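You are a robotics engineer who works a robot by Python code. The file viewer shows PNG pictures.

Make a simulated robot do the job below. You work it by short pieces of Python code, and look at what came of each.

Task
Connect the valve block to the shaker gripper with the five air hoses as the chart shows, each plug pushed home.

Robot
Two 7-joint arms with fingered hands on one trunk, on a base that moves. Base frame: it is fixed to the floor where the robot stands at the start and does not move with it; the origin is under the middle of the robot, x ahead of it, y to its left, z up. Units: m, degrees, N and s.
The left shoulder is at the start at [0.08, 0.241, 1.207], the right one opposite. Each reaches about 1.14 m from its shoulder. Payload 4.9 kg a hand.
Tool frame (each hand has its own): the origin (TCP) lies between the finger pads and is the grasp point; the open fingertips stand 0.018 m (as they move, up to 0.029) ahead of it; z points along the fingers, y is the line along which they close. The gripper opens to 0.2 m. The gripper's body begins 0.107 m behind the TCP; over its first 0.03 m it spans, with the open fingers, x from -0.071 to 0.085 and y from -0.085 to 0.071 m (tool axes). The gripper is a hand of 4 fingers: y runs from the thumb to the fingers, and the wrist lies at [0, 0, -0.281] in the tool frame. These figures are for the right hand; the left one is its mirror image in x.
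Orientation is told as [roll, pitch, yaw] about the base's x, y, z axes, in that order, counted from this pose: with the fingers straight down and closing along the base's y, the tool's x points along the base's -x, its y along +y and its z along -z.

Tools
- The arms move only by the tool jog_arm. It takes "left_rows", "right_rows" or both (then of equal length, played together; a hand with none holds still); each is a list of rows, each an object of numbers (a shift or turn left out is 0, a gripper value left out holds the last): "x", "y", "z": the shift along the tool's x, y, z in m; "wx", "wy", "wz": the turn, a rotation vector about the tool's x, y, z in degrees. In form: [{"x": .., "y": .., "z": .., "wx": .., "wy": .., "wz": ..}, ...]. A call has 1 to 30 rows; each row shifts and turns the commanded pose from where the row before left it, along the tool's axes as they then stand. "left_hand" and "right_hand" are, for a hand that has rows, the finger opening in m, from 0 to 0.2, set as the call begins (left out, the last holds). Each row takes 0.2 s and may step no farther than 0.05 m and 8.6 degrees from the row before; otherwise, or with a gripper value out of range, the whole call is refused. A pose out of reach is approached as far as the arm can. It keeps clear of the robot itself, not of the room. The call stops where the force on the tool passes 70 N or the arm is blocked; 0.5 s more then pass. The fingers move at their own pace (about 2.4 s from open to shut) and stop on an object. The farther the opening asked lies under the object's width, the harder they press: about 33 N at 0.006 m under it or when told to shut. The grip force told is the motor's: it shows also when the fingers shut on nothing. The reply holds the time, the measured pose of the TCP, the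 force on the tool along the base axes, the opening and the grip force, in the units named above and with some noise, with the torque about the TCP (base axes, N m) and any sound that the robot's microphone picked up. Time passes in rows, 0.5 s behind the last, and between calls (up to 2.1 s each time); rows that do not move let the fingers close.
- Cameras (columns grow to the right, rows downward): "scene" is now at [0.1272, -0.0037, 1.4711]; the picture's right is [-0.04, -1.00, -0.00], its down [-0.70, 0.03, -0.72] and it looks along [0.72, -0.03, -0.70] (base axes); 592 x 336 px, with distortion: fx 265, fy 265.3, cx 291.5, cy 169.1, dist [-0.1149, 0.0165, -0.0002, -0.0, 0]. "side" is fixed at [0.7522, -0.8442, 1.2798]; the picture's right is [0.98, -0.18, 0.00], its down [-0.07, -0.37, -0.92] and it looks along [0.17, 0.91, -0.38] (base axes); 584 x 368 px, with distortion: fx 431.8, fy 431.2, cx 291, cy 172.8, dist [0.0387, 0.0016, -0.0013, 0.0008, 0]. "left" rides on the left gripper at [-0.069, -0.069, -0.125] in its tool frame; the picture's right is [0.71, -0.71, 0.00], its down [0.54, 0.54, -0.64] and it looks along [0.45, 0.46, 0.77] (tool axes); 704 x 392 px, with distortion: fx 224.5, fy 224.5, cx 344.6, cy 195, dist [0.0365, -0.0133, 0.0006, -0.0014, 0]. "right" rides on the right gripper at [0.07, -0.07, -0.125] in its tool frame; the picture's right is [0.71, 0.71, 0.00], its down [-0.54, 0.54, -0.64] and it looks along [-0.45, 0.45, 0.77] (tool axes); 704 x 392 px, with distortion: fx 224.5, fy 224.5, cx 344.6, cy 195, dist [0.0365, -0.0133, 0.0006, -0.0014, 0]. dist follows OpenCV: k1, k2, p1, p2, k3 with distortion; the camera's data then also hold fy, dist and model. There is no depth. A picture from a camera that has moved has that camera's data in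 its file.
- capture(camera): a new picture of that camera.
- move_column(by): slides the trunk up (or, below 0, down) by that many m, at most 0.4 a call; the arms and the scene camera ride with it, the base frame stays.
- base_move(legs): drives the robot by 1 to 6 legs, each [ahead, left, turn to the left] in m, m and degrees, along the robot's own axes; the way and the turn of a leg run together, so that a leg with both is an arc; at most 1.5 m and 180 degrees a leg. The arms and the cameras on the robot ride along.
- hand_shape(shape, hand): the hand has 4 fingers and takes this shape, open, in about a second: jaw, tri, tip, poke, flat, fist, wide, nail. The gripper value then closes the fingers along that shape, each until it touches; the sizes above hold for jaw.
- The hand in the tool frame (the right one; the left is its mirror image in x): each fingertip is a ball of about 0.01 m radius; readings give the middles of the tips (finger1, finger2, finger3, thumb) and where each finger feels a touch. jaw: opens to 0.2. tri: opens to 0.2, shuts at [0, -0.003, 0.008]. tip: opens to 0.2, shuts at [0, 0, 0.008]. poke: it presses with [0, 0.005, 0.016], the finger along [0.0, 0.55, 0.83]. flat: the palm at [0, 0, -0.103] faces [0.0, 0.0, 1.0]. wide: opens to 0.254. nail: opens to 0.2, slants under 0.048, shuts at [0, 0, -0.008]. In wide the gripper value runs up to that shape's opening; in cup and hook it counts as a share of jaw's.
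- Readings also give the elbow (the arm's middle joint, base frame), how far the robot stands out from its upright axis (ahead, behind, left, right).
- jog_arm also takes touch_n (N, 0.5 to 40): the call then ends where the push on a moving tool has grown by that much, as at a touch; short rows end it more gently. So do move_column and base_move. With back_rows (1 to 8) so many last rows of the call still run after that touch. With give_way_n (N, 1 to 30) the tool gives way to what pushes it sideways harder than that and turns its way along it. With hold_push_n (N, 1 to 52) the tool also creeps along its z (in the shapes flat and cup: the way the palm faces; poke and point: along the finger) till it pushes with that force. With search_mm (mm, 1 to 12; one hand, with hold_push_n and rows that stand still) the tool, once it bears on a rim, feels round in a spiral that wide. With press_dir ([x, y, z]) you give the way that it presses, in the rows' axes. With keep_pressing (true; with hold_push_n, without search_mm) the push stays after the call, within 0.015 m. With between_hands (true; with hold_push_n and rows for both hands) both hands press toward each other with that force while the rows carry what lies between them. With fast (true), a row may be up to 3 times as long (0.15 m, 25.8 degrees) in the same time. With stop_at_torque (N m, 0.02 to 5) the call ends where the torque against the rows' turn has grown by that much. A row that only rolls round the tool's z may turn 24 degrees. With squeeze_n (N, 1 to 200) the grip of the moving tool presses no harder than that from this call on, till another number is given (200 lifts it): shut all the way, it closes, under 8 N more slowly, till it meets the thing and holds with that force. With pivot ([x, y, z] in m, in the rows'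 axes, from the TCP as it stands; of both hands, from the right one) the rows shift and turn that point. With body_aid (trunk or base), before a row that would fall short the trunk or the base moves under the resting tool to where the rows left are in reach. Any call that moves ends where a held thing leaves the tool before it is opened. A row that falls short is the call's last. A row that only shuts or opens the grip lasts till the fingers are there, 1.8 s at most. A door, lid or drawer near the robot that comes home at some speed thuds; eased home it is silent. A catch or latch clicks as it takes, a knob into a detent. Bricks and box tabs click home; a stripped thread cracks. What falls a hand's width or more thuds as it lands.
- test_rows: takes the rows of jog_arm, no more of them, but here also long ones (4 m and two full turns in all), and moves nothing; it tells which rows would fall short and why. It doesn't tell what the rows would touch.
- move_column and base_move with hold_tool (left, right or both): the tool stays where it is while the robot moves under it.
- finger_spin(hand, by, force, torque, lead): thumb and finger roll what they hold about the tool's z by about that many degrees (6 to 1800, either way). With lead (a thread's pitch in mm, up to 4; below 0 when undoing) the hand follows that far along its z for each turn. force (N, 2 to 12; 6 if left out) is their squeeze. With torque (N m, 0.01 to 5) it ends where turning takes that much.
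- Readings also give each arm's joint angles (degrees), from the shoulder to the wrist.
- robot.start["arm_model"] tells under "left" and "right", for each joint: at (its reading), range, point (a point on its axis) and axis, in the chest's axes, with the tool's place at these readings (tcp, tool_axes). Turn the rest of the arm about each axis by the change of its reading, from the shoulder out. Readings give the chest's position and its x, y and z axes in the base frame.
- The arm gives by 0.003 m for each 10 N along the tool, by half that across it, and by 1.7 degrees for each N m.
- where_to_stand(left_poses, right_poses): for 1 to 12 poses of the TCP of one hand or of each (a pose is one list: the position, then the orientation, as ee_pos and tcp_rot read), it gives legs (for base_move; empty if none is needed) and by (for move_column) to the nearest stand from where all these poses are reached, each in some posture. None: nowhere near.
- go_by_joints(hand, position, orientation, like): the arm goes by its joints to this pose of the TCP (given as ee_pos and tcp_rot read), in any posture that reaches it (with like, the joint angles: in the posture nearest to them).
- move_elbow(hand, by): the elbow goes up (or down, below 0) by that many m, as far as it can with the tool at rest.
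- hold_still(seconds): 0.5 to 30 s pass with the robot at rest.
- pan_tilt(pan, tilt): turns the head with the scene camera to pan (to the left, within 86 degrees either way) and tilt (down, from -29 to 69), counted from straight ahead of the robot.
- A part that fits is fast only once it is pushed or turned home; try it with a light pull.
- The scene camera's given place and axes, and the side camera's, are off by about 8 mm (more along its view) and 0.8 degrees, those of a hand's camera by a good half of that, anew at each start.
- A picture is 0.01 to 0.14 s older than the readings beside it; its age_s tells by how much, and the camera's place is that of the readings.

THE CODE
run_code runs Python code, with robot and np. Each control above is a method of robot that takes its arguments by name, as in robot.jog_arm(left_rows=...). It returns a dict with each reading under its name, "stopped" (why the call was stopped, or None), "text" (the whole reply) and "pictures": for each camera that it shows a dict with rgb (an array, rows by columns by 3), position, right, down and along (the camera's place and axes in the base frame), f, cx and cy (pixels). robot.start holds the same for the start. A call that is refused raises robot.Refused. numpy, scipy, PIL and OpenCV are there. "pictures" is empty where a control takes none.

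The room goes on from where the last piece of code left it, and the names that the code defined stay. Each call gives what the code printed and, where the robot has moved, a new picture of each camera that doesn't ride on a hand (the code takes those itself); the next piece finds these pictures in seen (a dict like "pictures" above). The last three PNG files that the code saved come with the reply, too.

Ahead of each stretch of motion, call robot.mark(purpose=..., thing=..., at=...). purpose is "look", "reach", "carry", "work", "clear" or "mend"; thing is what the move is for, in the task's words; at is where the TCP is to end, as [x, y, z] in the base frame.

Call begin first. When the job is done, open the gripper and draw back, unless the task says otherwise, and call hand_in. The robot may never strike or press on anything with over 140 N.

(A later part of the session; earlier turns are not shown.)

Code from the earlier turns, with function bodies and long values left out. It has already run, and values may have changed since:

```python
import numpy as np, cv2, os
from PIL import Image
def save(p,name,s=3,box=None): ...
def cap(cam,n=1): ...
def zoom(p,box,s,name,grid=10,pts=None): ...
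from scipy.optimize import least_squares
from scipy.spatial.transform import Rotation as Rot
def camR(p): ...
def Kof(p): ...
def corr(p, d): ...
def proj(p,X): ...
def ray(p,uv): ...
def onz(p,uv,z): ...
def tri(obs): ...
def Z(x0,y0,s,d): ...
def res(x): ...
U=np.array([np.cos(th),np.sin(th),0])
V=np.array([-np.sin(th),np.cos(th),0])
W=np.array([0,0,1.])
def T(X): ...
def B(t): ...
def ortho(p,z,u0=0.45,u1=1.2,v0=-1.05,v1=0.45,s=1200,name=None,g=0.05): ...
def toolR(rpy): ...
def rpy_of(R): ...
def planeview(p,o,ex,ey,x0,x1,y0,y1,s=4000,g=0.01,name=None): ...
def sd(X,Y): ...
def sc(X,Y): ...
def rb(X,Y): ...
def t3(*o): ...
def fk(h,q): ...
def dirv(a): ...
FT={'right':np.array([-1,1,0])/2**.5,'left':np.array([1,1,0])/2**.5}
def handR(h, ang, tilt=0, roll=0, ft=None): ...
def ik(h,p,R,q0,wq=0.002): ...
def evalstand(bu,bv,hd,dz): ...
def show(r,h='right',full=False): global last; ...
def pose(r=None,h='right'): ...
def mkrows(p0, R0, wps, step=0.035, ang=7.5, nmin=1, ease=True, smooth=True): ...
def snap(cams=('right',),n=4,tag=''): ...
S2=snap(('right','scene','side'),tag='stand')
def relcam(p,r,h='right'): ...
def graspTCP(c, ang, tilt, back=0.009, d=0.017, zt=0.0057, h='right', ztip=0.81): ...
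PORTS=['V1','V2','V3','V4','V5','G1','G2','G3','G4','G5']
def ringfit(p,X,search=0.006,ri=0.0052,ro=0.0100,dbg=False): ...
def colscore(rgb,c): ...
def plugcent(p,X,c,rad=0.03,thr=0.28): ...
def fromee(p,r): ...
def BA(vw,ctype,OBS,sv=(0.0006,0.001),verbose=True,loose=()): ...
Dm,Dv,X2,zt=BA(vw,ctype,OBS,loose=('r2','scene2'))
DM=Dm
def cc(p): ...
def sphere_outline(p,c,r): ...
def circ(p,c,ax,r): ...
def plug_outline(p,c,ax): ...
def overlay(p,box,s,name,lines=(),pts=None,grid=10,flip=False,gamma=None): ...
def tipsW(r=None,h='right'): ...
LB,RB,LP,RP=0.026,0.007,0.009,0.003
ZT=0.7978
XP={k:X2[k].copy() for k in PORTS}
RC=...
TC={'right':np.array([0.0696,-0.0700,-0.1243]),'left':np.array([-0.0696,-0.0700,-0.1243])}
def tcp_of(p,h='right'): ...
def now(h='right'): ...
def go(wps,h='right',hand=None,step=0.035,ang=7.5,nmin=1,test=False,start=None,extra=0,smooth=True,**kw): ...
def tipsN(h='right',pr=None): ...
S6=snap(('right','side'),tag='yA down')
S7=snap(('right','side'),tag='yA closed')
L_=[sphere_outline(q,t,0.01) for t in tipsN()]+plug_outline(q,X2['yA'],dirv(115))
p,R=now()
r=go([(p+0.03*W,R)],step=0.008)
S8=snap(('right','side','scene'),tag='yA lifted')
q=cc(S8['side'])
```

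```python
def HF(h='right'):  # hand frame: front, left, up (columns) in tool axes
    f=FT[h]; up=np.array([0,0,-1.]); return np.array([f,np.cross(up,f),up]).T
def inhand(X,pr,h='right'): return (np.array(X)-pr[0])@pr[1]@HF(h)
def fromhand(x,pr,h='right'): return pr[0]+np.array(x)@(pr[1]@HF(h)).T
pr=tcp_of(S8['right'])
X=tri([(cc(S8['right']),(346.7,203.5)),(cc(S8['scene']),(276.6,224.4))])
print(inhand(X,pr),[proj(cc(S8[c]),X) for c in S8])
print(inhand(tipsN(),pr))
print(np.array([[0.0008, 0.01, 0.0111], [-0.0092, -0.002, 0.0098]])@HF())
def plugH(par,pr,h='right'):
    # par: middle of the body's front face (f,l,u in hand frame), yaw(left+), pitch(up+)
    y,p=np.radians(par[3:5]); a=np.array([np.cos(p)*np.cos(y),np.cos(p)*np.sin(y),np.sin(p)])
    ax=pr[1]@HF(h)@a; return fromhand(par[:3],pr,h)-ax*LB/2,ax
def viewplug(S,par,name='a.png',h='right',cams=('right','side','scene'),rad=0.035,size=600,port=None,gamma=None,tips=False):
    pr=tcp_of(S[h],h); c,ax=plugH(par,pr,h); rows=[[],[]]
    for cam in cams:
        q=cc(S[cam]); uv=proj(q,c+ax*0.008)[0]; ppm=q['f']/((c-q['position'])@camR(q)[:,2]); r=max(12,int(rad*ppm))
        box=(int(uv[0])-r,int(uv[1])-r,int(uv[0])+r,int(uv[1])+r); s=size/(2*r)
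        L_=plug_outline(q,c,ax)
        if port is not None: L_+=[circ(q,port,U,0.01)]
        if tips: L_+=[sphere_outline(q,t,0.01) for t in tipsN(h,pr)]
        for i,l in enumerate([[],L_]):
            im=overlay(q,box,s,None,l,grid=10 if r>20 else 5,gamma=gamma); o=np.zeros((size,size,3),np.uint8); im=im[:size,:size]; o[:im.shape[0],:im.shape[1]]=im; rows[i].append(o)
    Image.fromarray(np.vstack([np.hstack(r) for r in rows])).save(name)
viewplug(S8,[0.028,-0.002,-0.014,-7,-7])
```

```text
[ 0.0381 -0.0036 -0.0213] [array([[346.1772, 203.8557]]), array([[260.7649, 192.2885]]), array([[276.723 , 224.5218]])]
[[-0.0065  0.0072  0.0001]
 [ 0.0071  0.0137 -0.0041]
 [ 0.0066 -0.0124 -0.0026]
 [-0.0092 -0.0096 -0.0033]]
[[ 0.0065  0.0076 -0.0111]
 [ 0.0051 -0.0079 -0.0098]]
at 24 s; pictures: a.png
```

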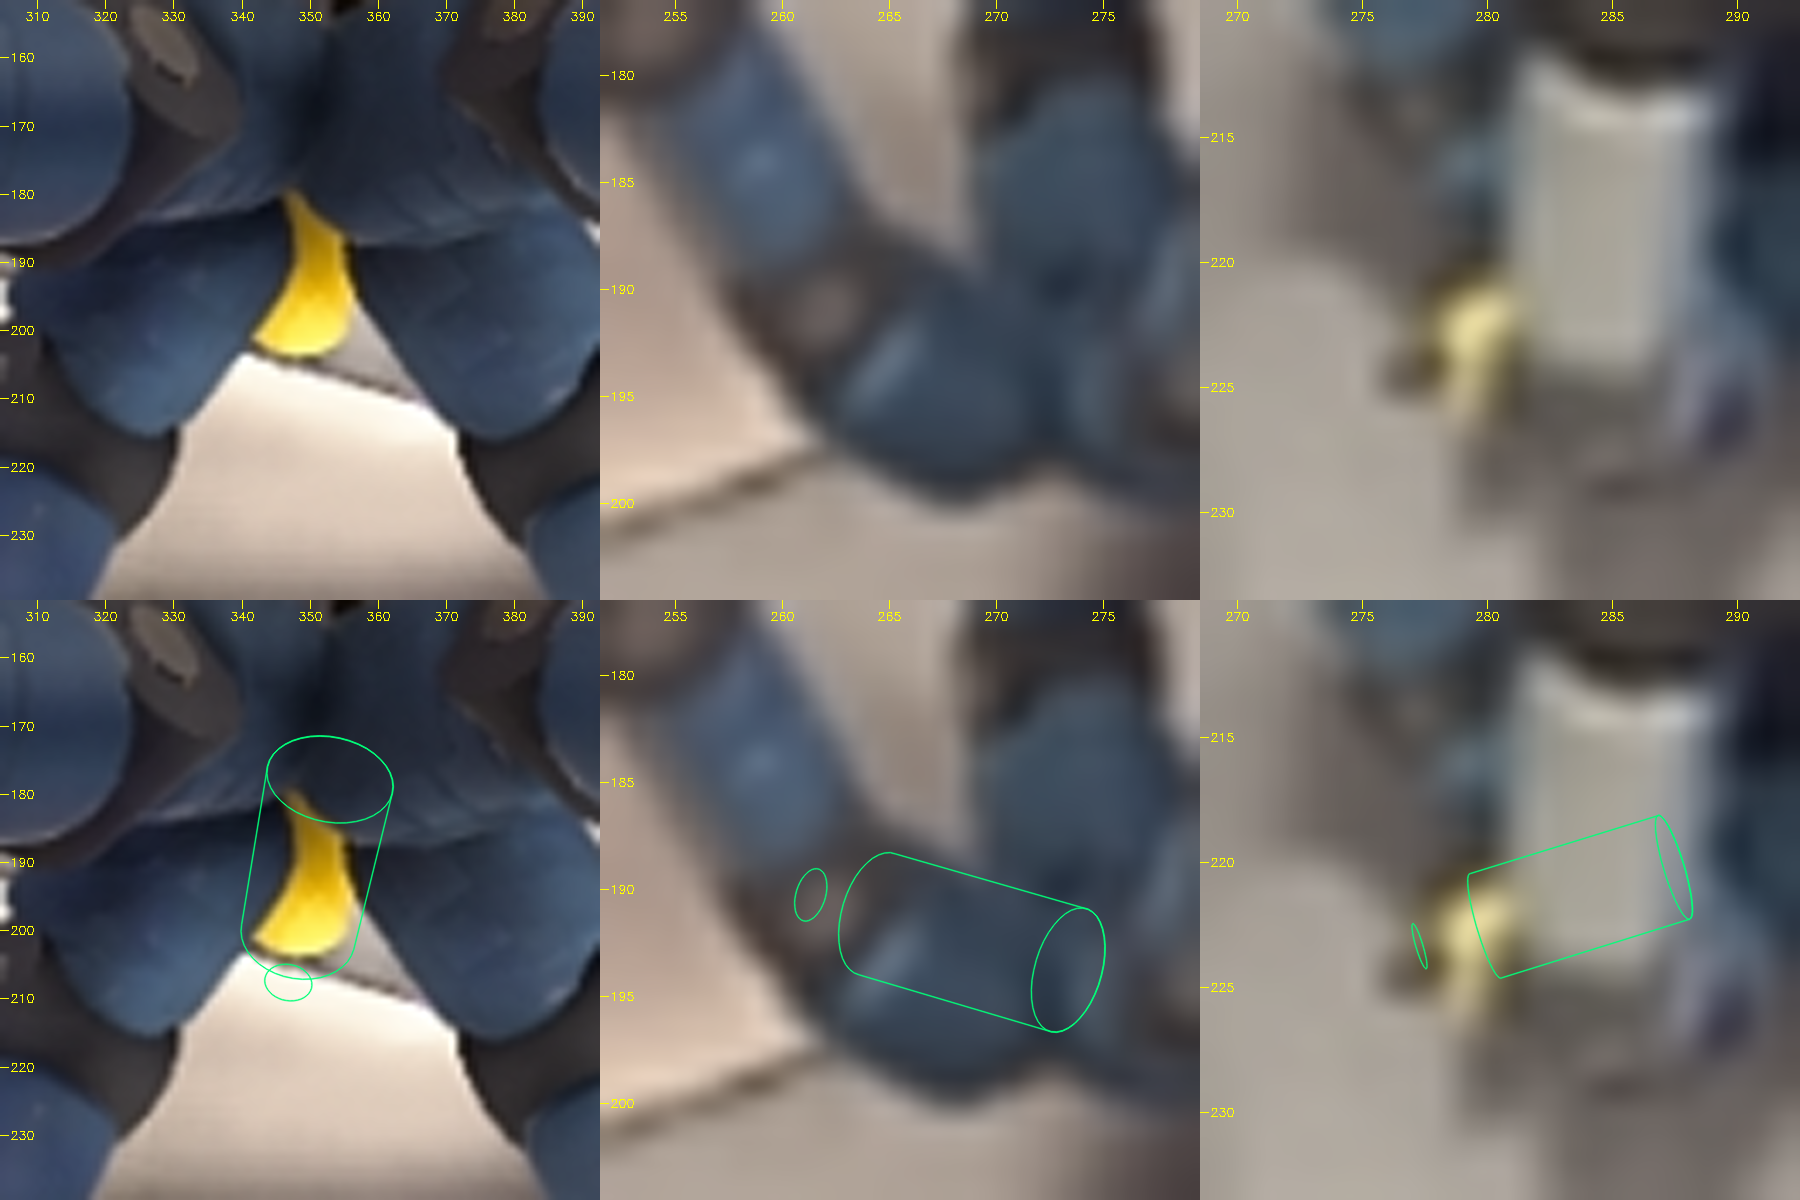

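```python
def portpose(par,port,gap,h='right',nose=0.0,yaw=0.0,roll=0.0,off=(0,0)):
    # hand pose that puts the pin's tip 'gap' before the port; nose: degrees the plug points up in the room
    R=handR(h,-par[3]+yaw,-par[4]+nose)
    R=Rot.from_rotvec(U*np.radians(roll)).as_matrix()@R
    c,ax=plugH(par,(np.zeros(3),R),h); tip=c+ax*(LB/2+LP)
    return port-gap*U+off[0]*V+off[1]*W-tip,R
par=[0.029,-0.0025,-0.0185,-6,-10]
pp,Rp=portpose(par,XP['G1'],0.015); print(T(pp))
wp=[(B([0.83,-0.47,0.885]),handR('right',55,9)),(pp,Rp)]
go(wp,test=True)
r=go(wp,step=0.025,extra=1)
print(r['right_fingertips'])
S9=snap(('right','side','scene'),tag='G1 pre')
viewplug(S9,par,port=XP['G1'])
save(S9['right'],'b.png',2)
```

```text
[ 0.9073 -0.5482  0.8596]
16 every row is in reach
right fingertips at the last pose, as now bent (base frame): [[1.051, -0.046, 0.857], [1.059, -0.032, 0.855], [1.072, -0.054, 0.856], [1.058, -0.06, 0.853]]
t 30.0 stop None | T [ 0.9105 -0.5447  0.8586] rpy [7.1, -7.1, -11.3] F [0.5 0.2 0.2] M [-0.01  0.    0.02] open 0.0265 grip 16.4 q [43.9, 72.1, -94.2, 96.8, 63.9, -81.3, 4.0] elb [ 0.58 -0.86  1.16] {'right_touch': [None, [-0.0004, 0.0116, 0.0104], None, None], "right joints allow a turn about the tool's z of": [210.0, -180.0]}
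 settled [ 0.9092 -0.5453  0.8591] err [ 1.9  2.9 -0.5] [ 0.   -0.04 -0.3 ]
[[0.0097, 0.0005, -0.0002], [0.0046, 0.0147, 0.004], [-0.0135, -0.0041, 0.0025], [-0.0003, -0.0133, 0.0032]]
at 31 s; pictures: scene, side, a.png, b.png
```

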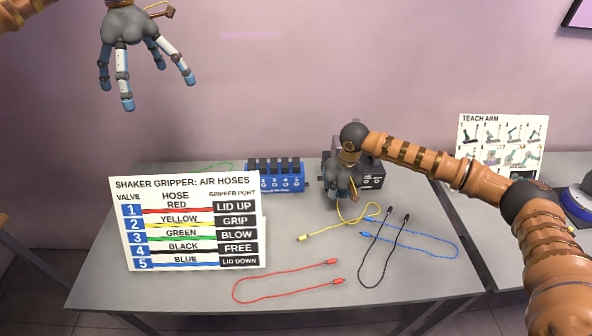

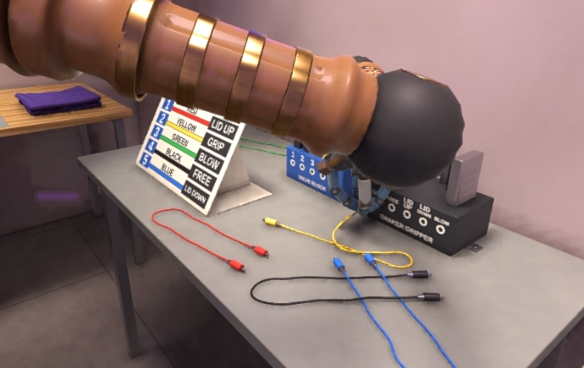

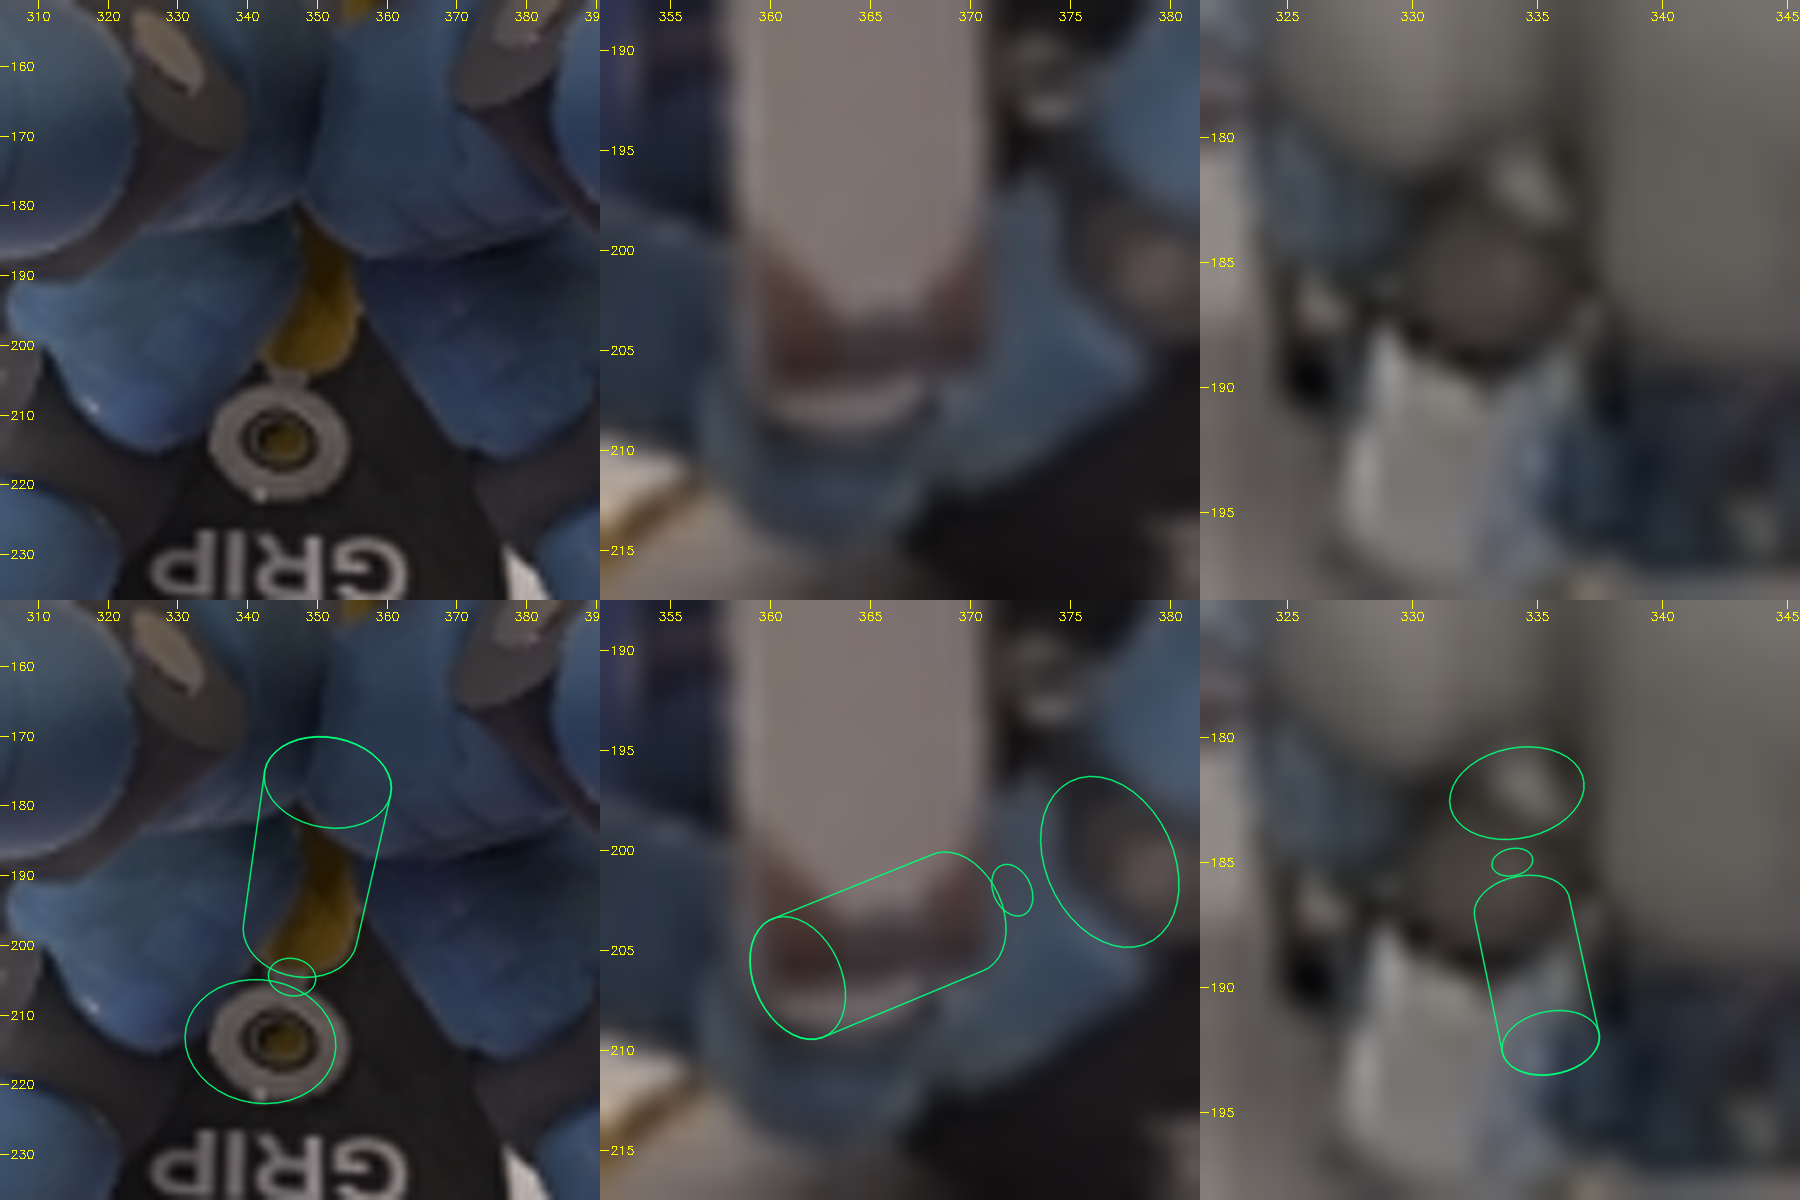

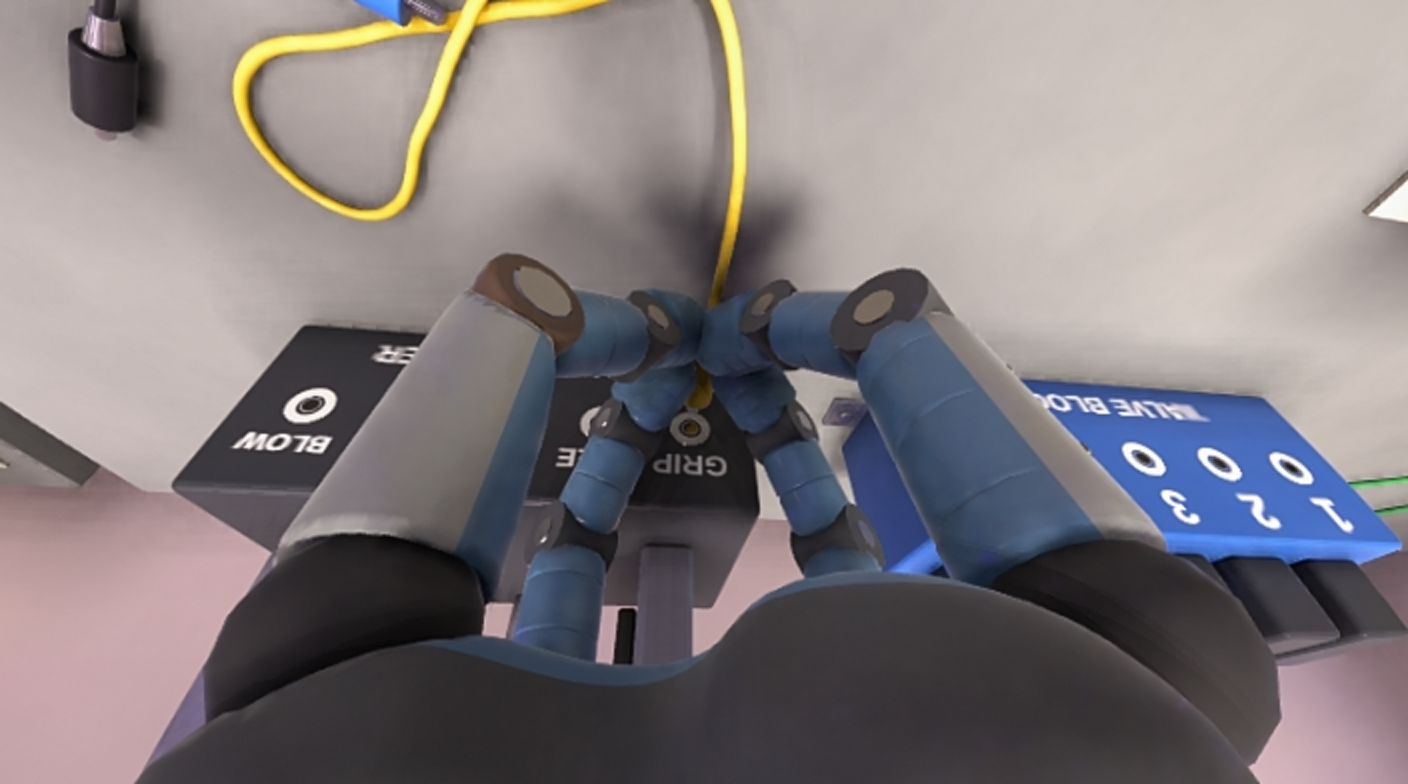

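```python
def pnp(p,keys=None,thr=0.85,search=0.006,verbose=True,prior=(0.0015,0.002)):
    q=cc(p); obs=[]
    for k in (keys or PORTS):
        uv=proj(q,XP[k])[0]; Y=(XP[k]-q['position'])@camR(q)
        if Y[2]<0.03 or np.hypot(Y[0],Y[1])/Y[2]>1.9 or not(8<uv[0]<696 and 8<uv[1]<384): continue
        uv,s_=ringfit(q,XP[k],search=search)
        if s_>thr: obs.append((k,uv,s_))
    if not obs:
        print('no rings'); return q,obs
    def f(d):
        e=(proj(corr(q,d),np.array([XP[o[0]] for o in obs]))-np.array([o[1] for o in obs])).ravel()/0.15
        return np.r_[e,d[:3]/prior[0],d[3:]/prior[1]]
    s=least_squares(f,np.zeros(6),x_scale=0.001)
    q2=corr(q,s.x)
    if verbose: print('pnp',[(o[0],round(o[2],2)) for o in obs],'shift',np.round(T(q2['position']-q['position'])*1000,1),np.round(np.degrees(s.x[3:]),2),'res',np.round(s.fun[:-6]*0.15,2))
    return q2,obs
def hand_of(q,h='right'):   # TCP pose from a corrected camera
    d=DM[h]; R=camR(q)@Rot.from_rotvec(d[3:]).as_matrix().T; pos=q['position']-R@d[:3]
    Rt=R@RC[h].T; return pos-Rt@TC[h],Rt
def plug_outline(p,c,ax):
    o=[circ(p,c-ax*LB/2,ax,RB),circ(p,c+ax*LB/2,ax,RB)]
    h=cv2.convexHull(np.vstack(o).astype(np.float32))[:,0]
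    g=cv2.convexHull(np.vstack([circ(p,c+ax*LB/2,ax,RP),circ(p,c+ax*(LB/2+LP-0.002),ax,RP),circ(p,c+ax*(LB/2+LP),ax,0.0018)]).astype(np.float32))[:,0]
    return [np.vstack([h,h[:1]]),np.vstack([g,g[:1]])]
def viewh(q,par,port=None,name='a.png',h='right',box=(325,168,377,228),s=15,gamma=0.6):
    pr=hand_of(q,h); c,ax=plugH(par,pr,h); L_=plug_outline(q,c,ax)
    if port is not None:
        L_+=[circ(q,port,U,0.0097),circ(q,port,U,0.003)]
        tip=c+ax*(LB/2+LP); print('tip-port (u,v,z) mm',np.round(T(tip-port)*1000,1),'axis yaw %.1f pitch %.1f'%(np.degrees(np.arctan2(ax@V,ax@U)),np.degrees(np.arcsin(ax[2]))))
    im=np.hstack([overlay(q,box,s,None,[],grid=5,gamma=gamma),overlay(q,box,s,None,L_,grid=5,gamma=gamma)])
    if name: Image.fromarray(im).save(name)
    return im
q9,ob=pnp(S9['right'])
par=[0.0285,-0.0018,-0.0188,-7,-9]
viewh(q9,par,XP['G1'])
q=cc(S6['right']); 
Image.fromarray(np.hstack([overlay(q,(325,160,377,220),15,None,l,grid=5,gamma=0.8) for l in ([],plug_outline(q,X2['yA']-0.0008*dirv(205),dirv(115)))])).save('b.png')
```

```text
pnp [('V1', np.float64(0.9)), ('V2', np.float64(0.9)), ('V3', np.float64(0.9)), ('G1', np.float64(0.86)), ('G5', np.float64(0.9))] shift [ 1.2 -2.3 -0.9] [ 0.01 -0.03 -0.09] res [-0.01  0.01 -0.03 -0.06  0.05  0.   -0.06  0.06  0.02 -0.02]
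tip-port (u,v,z) mm [-12.4   0.9  -1.7] axis yaw -1.2 pitch 1.0
at 31 s; pictures: a.png, b.png
```

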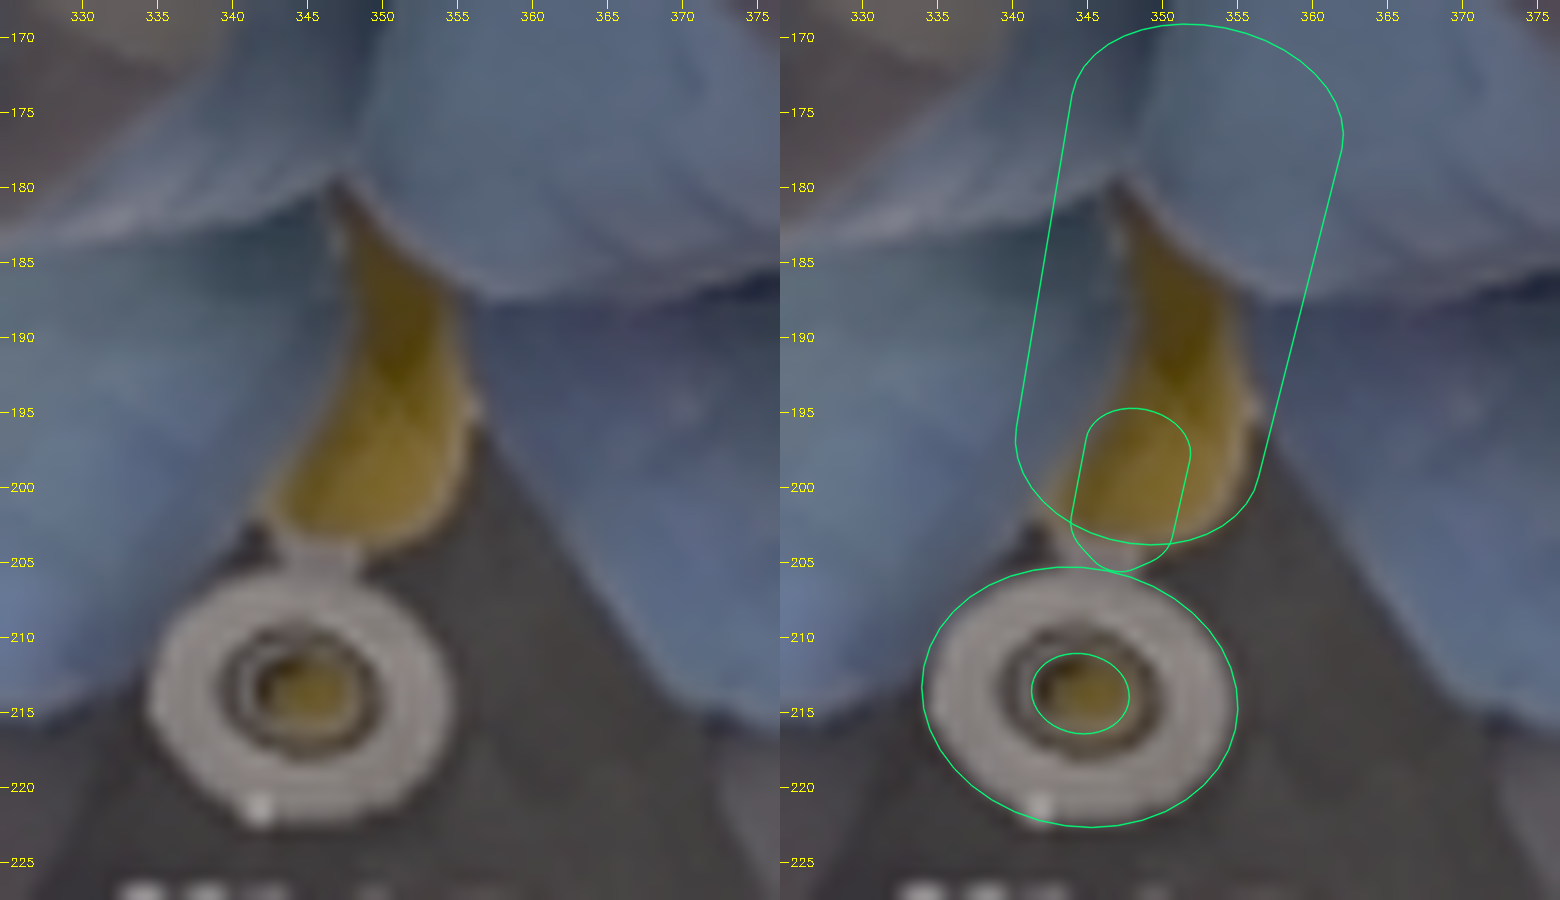

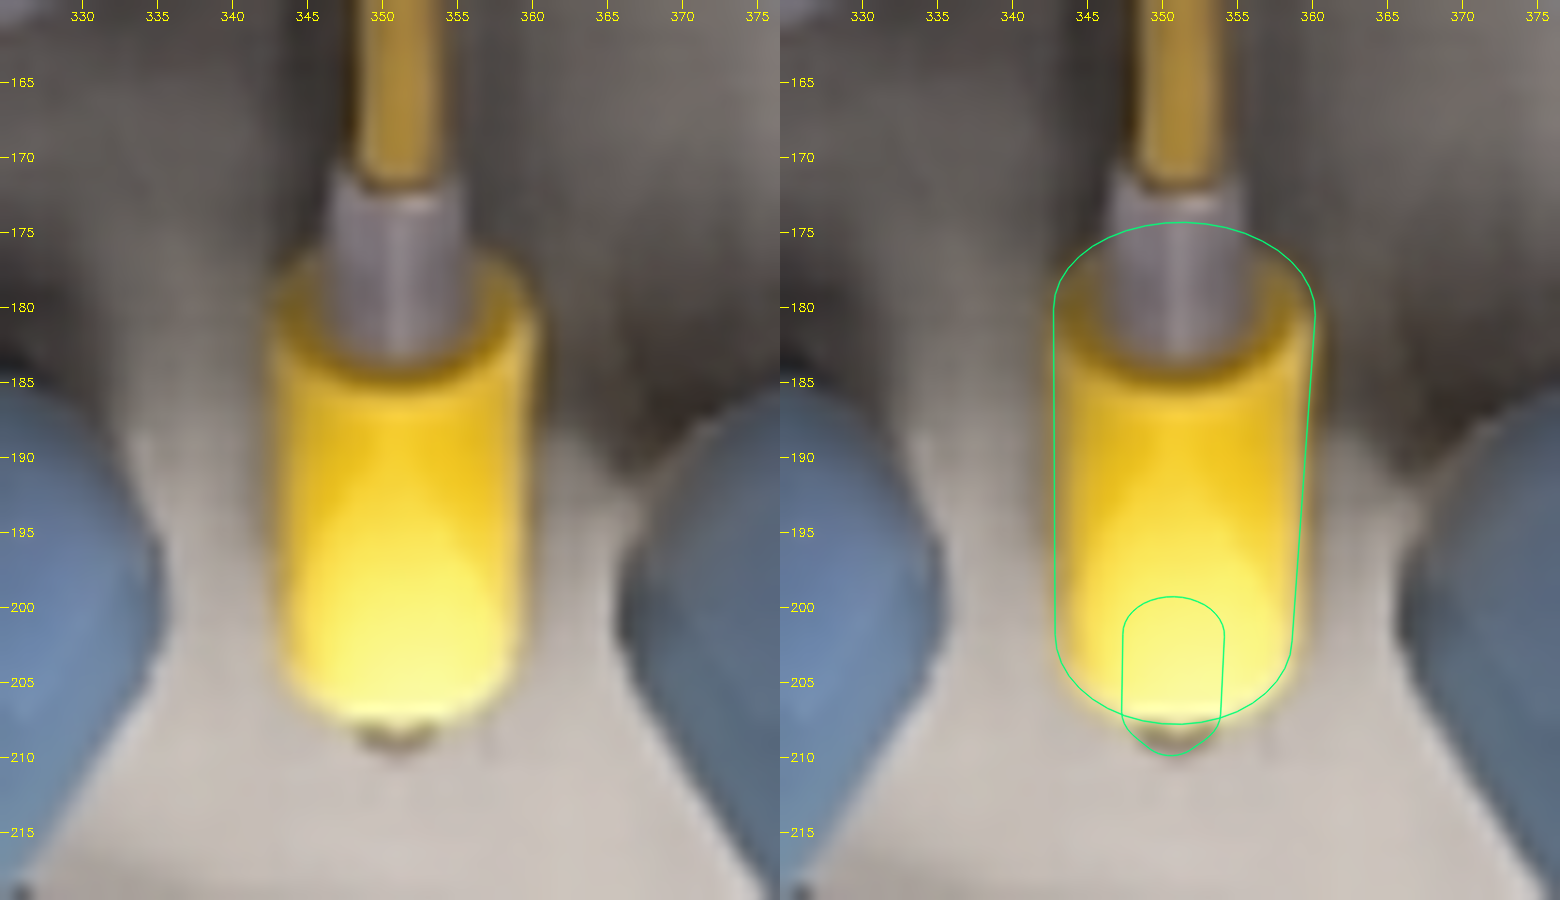

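```python
par=[0.0285,-0.0026,-0.0188,-10,-9]
viewh(q9,par,XP['G1'],name='b.png')
pr=hand_of(q9)
pa,Ra=portpose(par,XP['G1'],0.005,nose=2)
pb,Rb=portpose(par,XP['G1'],-0.011,nose=2)
robot.mark(purpose='work',thing='yellow air hose plug into GRIP port',at=list(pb))
r=go([(pa,Ra),(pb,Rb)],start=pr,step=0.003,touch_n=4,smooth=False)
print(r['right_fingertips'])
S10=snap(('right','side'),tag='G1 touch')
q10,ob=pnp(S10['right'],keys=['V1','V2','V3','G5'])
viewh(q10,par,XP['G1']);
save(S10['right'],'c.png',2)
```

```text
tip-port (u,v,z) mm [-12.4  -0.4  -1.7] axis yaw -4.1 pitch 0.9
t 32.8 stop stopped in row 7 (right hand): the force on the tool changed by as much as was asked; the commanded pose now lies on the row's line, as far along as the tool got | T [ 0.9227 -0.5485  0.8595] rpy [8.0, -7.9, -7.1] F [-1.4  0.3 -0.4] M [-0.   -0.09 -0.09] open 0.0247 grip 16.3 q [43.9, 72.1, -94.0, 95.3, 63.9, -79.4, -1.7] elb [ 0.58 -0.86  1.17] {'right_touch': [None, None, [-0.0535, 0.004, -0.0235], None], "right joints allow a turn about the tool's z of": [220.0, -170.0], 'stopped in row 7 (right hand)': "the force on the tool changed by as much as was asked; the commanded pose now lies on the row's line, as far along as the tool got"}
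 settled [ 0.9217 -0.5501  0.8597] err [-11.9   0.2   0.5] [ 0.04 -0.22  0.06]
[[0.0075, 0.0001, -0.0002], [-0.0014, 0.0118, 0.002], [-0.0107, -0.0011, 0.0019], [-0.0004, -0.0119, 0.0029]]
pnp [('V1', np.float64(0.9)), ('V2', np.float64(0.91)), ('V3', np.float64(0.9)), ('G5', np.float64(0.9))] shift [ 1.6 -0.2 -1.5] [ 0.02 -0.05 -0.04] res [ 0.01  0.   -0.04 -0.05  0.02  0.04  0.    0.  ]
tip-port (u,v,z) mm [ 0.7 -0.1 -0.9] axis yaw 0.2 pitch 2.0
at 33 s; pictures: scene, side, b.png, a.png, c.png
```

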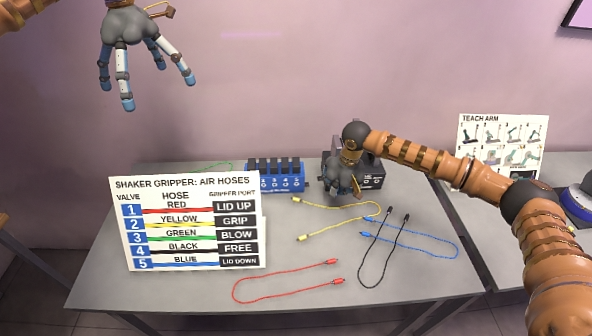

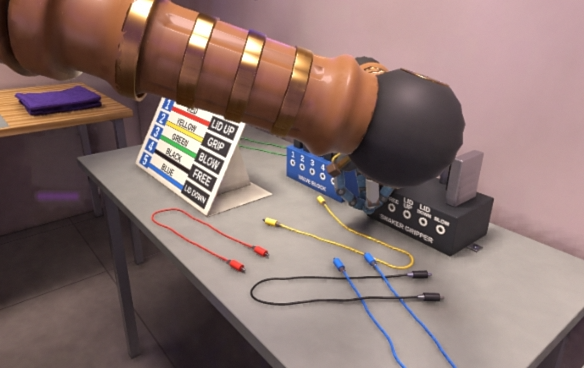

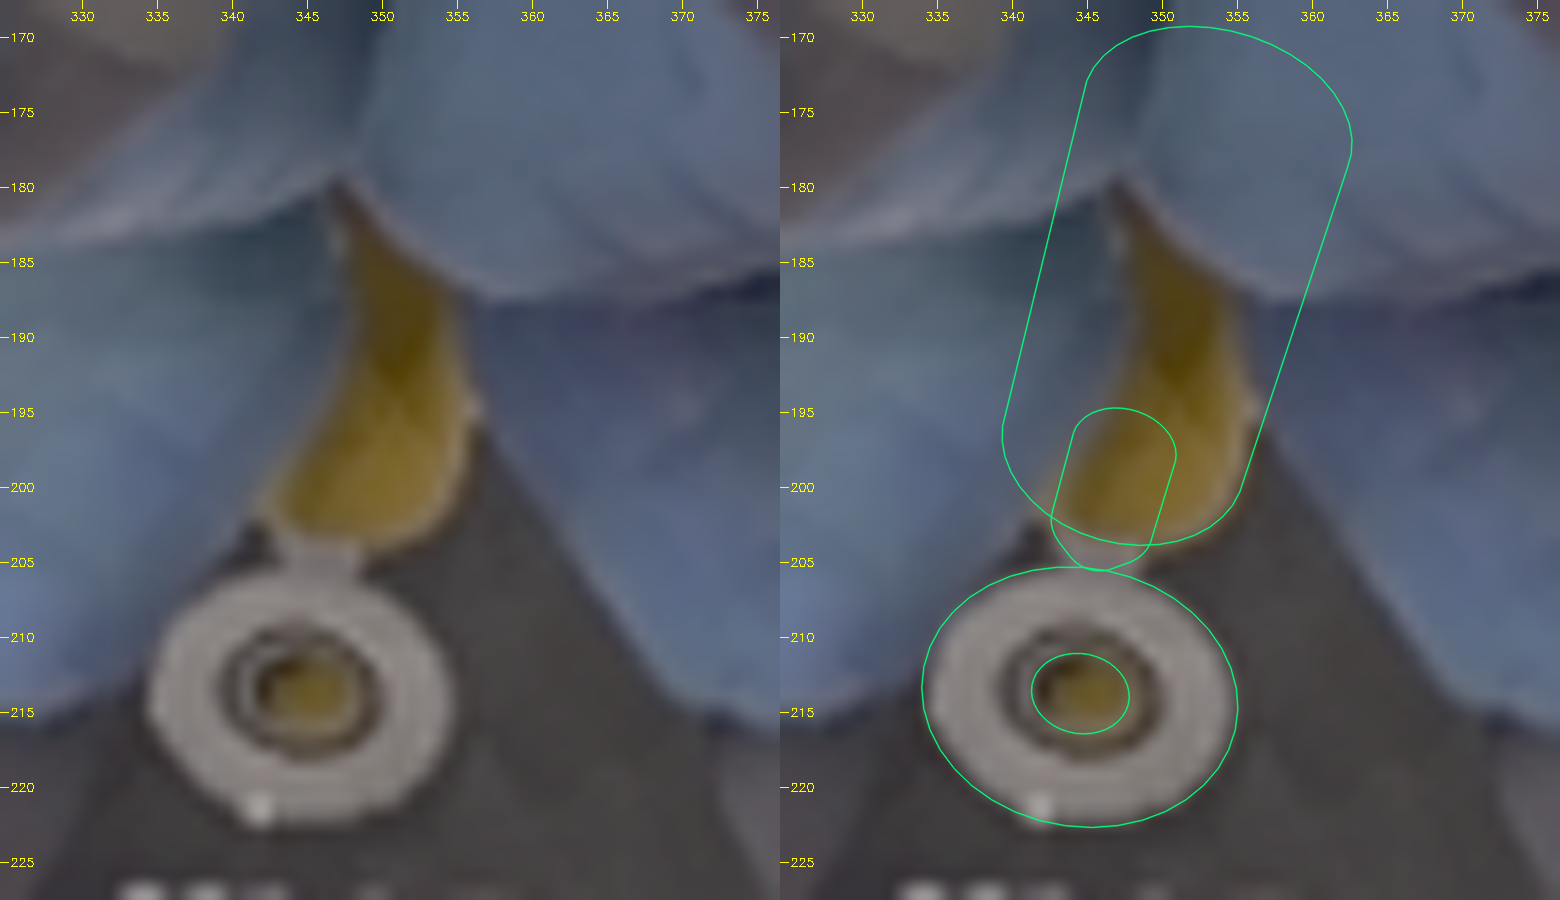

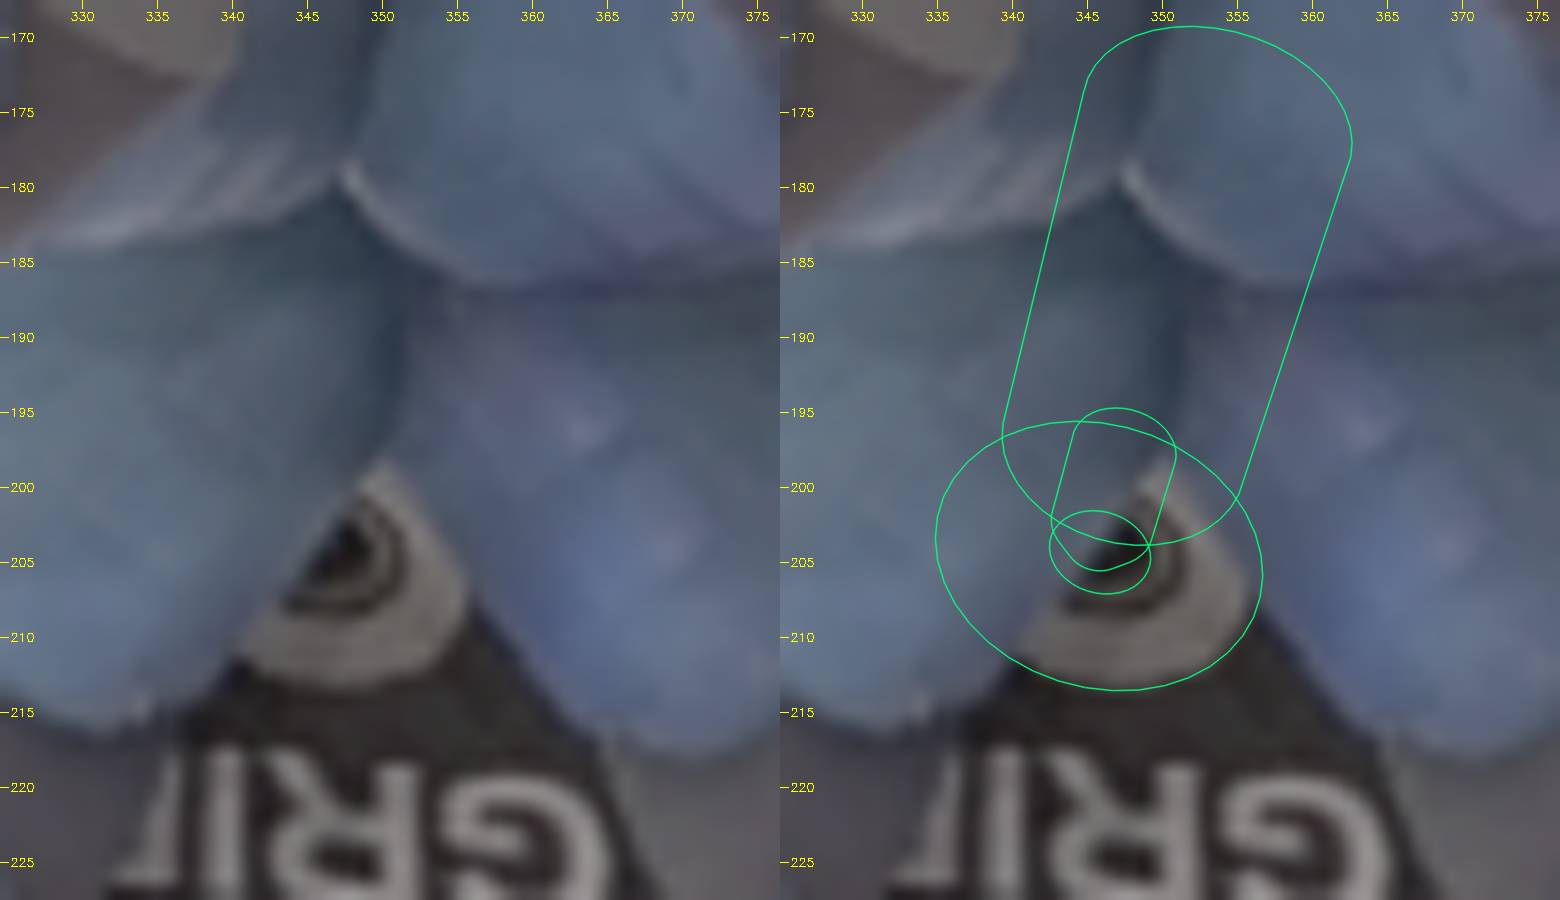

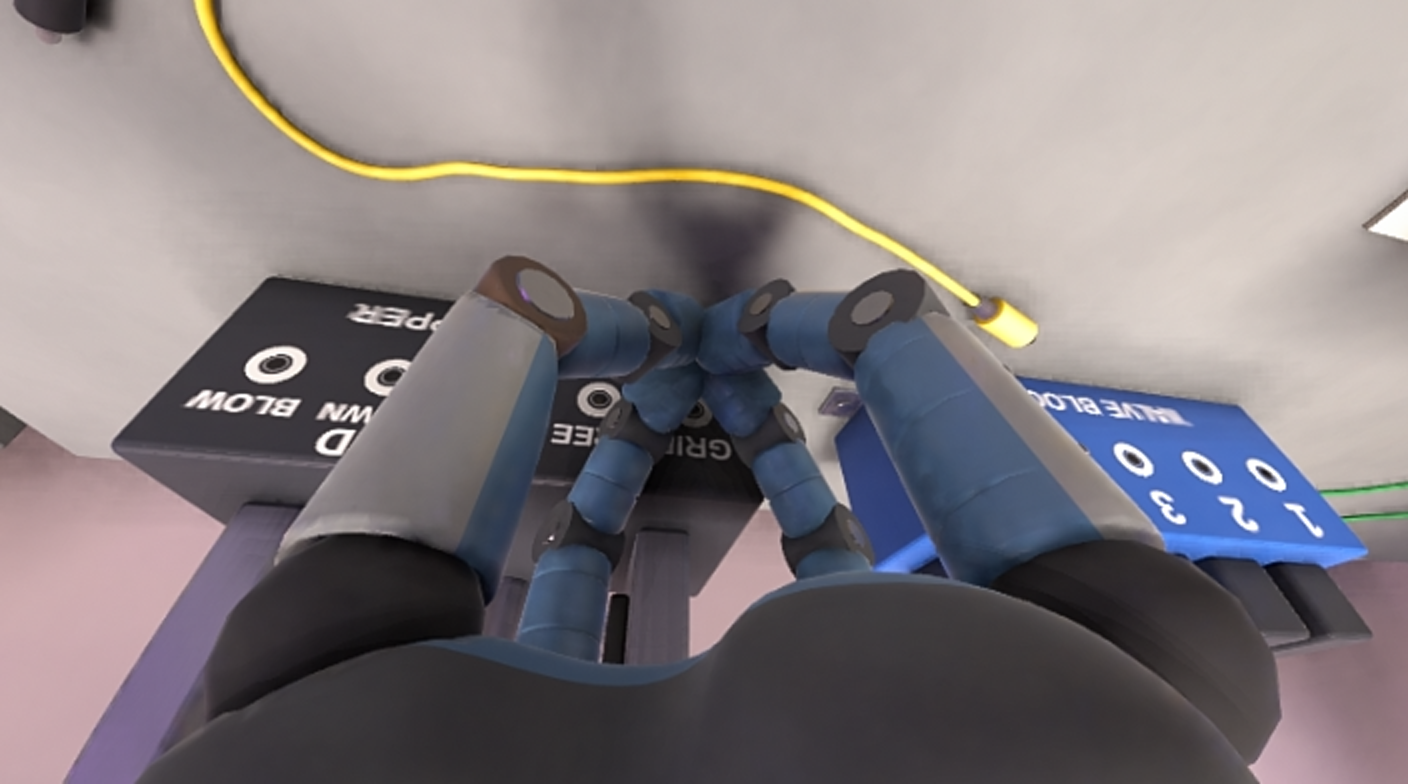

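```python
BOX={}
def mkboxes():
    BOX.clear()
    BOX['valve']=(0.9625,1.0345,-0.4365,-0.2168,ZT,0.8875)
    for j in range(5):
        v=T(XP['V%d'%(j+1)])[1]; BOX['sol%d'%(j+1)]=(0.9745,1.0235,v-0.013,v+0.013,0.8875,0.9185)
    BOX['base']=(0.9631,1.093,-0.7375,-0.518,ZT,0.8865)
    BOX['jawL']=(0.998,1.058,-0.5635,-0.5435,0.8865,0.9865); BOX['padL']=(1.001,1.055,-0.5705,-0.5635,0.908,0.980)
    BOX['jawR']=(0.998,1.058,-0.712,-0.692,0.8865,0.9865); BOX['padR']=(1.001,1.055,-0.692,-0.685,0.908,0.980)
    BOX['post']=(1.075,1.091,-0.636,-0.620,0.8865,1.028); BOX['lid']=(1.022,1.091,-0.639,-0.617,1.028,1.036)
mkboxes()
def boxlines(q,b):
    import itertools
    c=np.array(list(itertools.product(b[0:2],b[2:4],b[4:6]))); L_=[]
    for i in range(8):
        for j in range(i):
            if bin(i^j).count('1')==1:
                P=B(c[i]+np.linspace(0,1,8)[:,None]*(c[j]-c[i])); Y=(P-q['position'])@camR(q)
                ok=(Y[:,2]>0.02)&(np.hypot(Y[:,0],Y[:,1])<1.85*Y[:,2])
                if ok.sum()>1: L_.append(proj(q,P[ok]))
    return L_
def allboxes(q,keys=None): return sum([boxlines(q,BOX[k]) for k in (keys or BOX)],[])
q=cc(S2['side']); overlay(q,(275,105,505,265),7,'a.png',allboxes(q))
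q=corr(corr(S2['right'],Dv['r2']),DM['right']); overlay(q,(260,95,440,255),8,'b.png',allboxes(q))
q=q9; overlay(q,(40,140,704,392),2.7,'c.png',allboxes(q),grid=20);
```

```text
at 33 s; pictures: a.png, b.png, c.png
```

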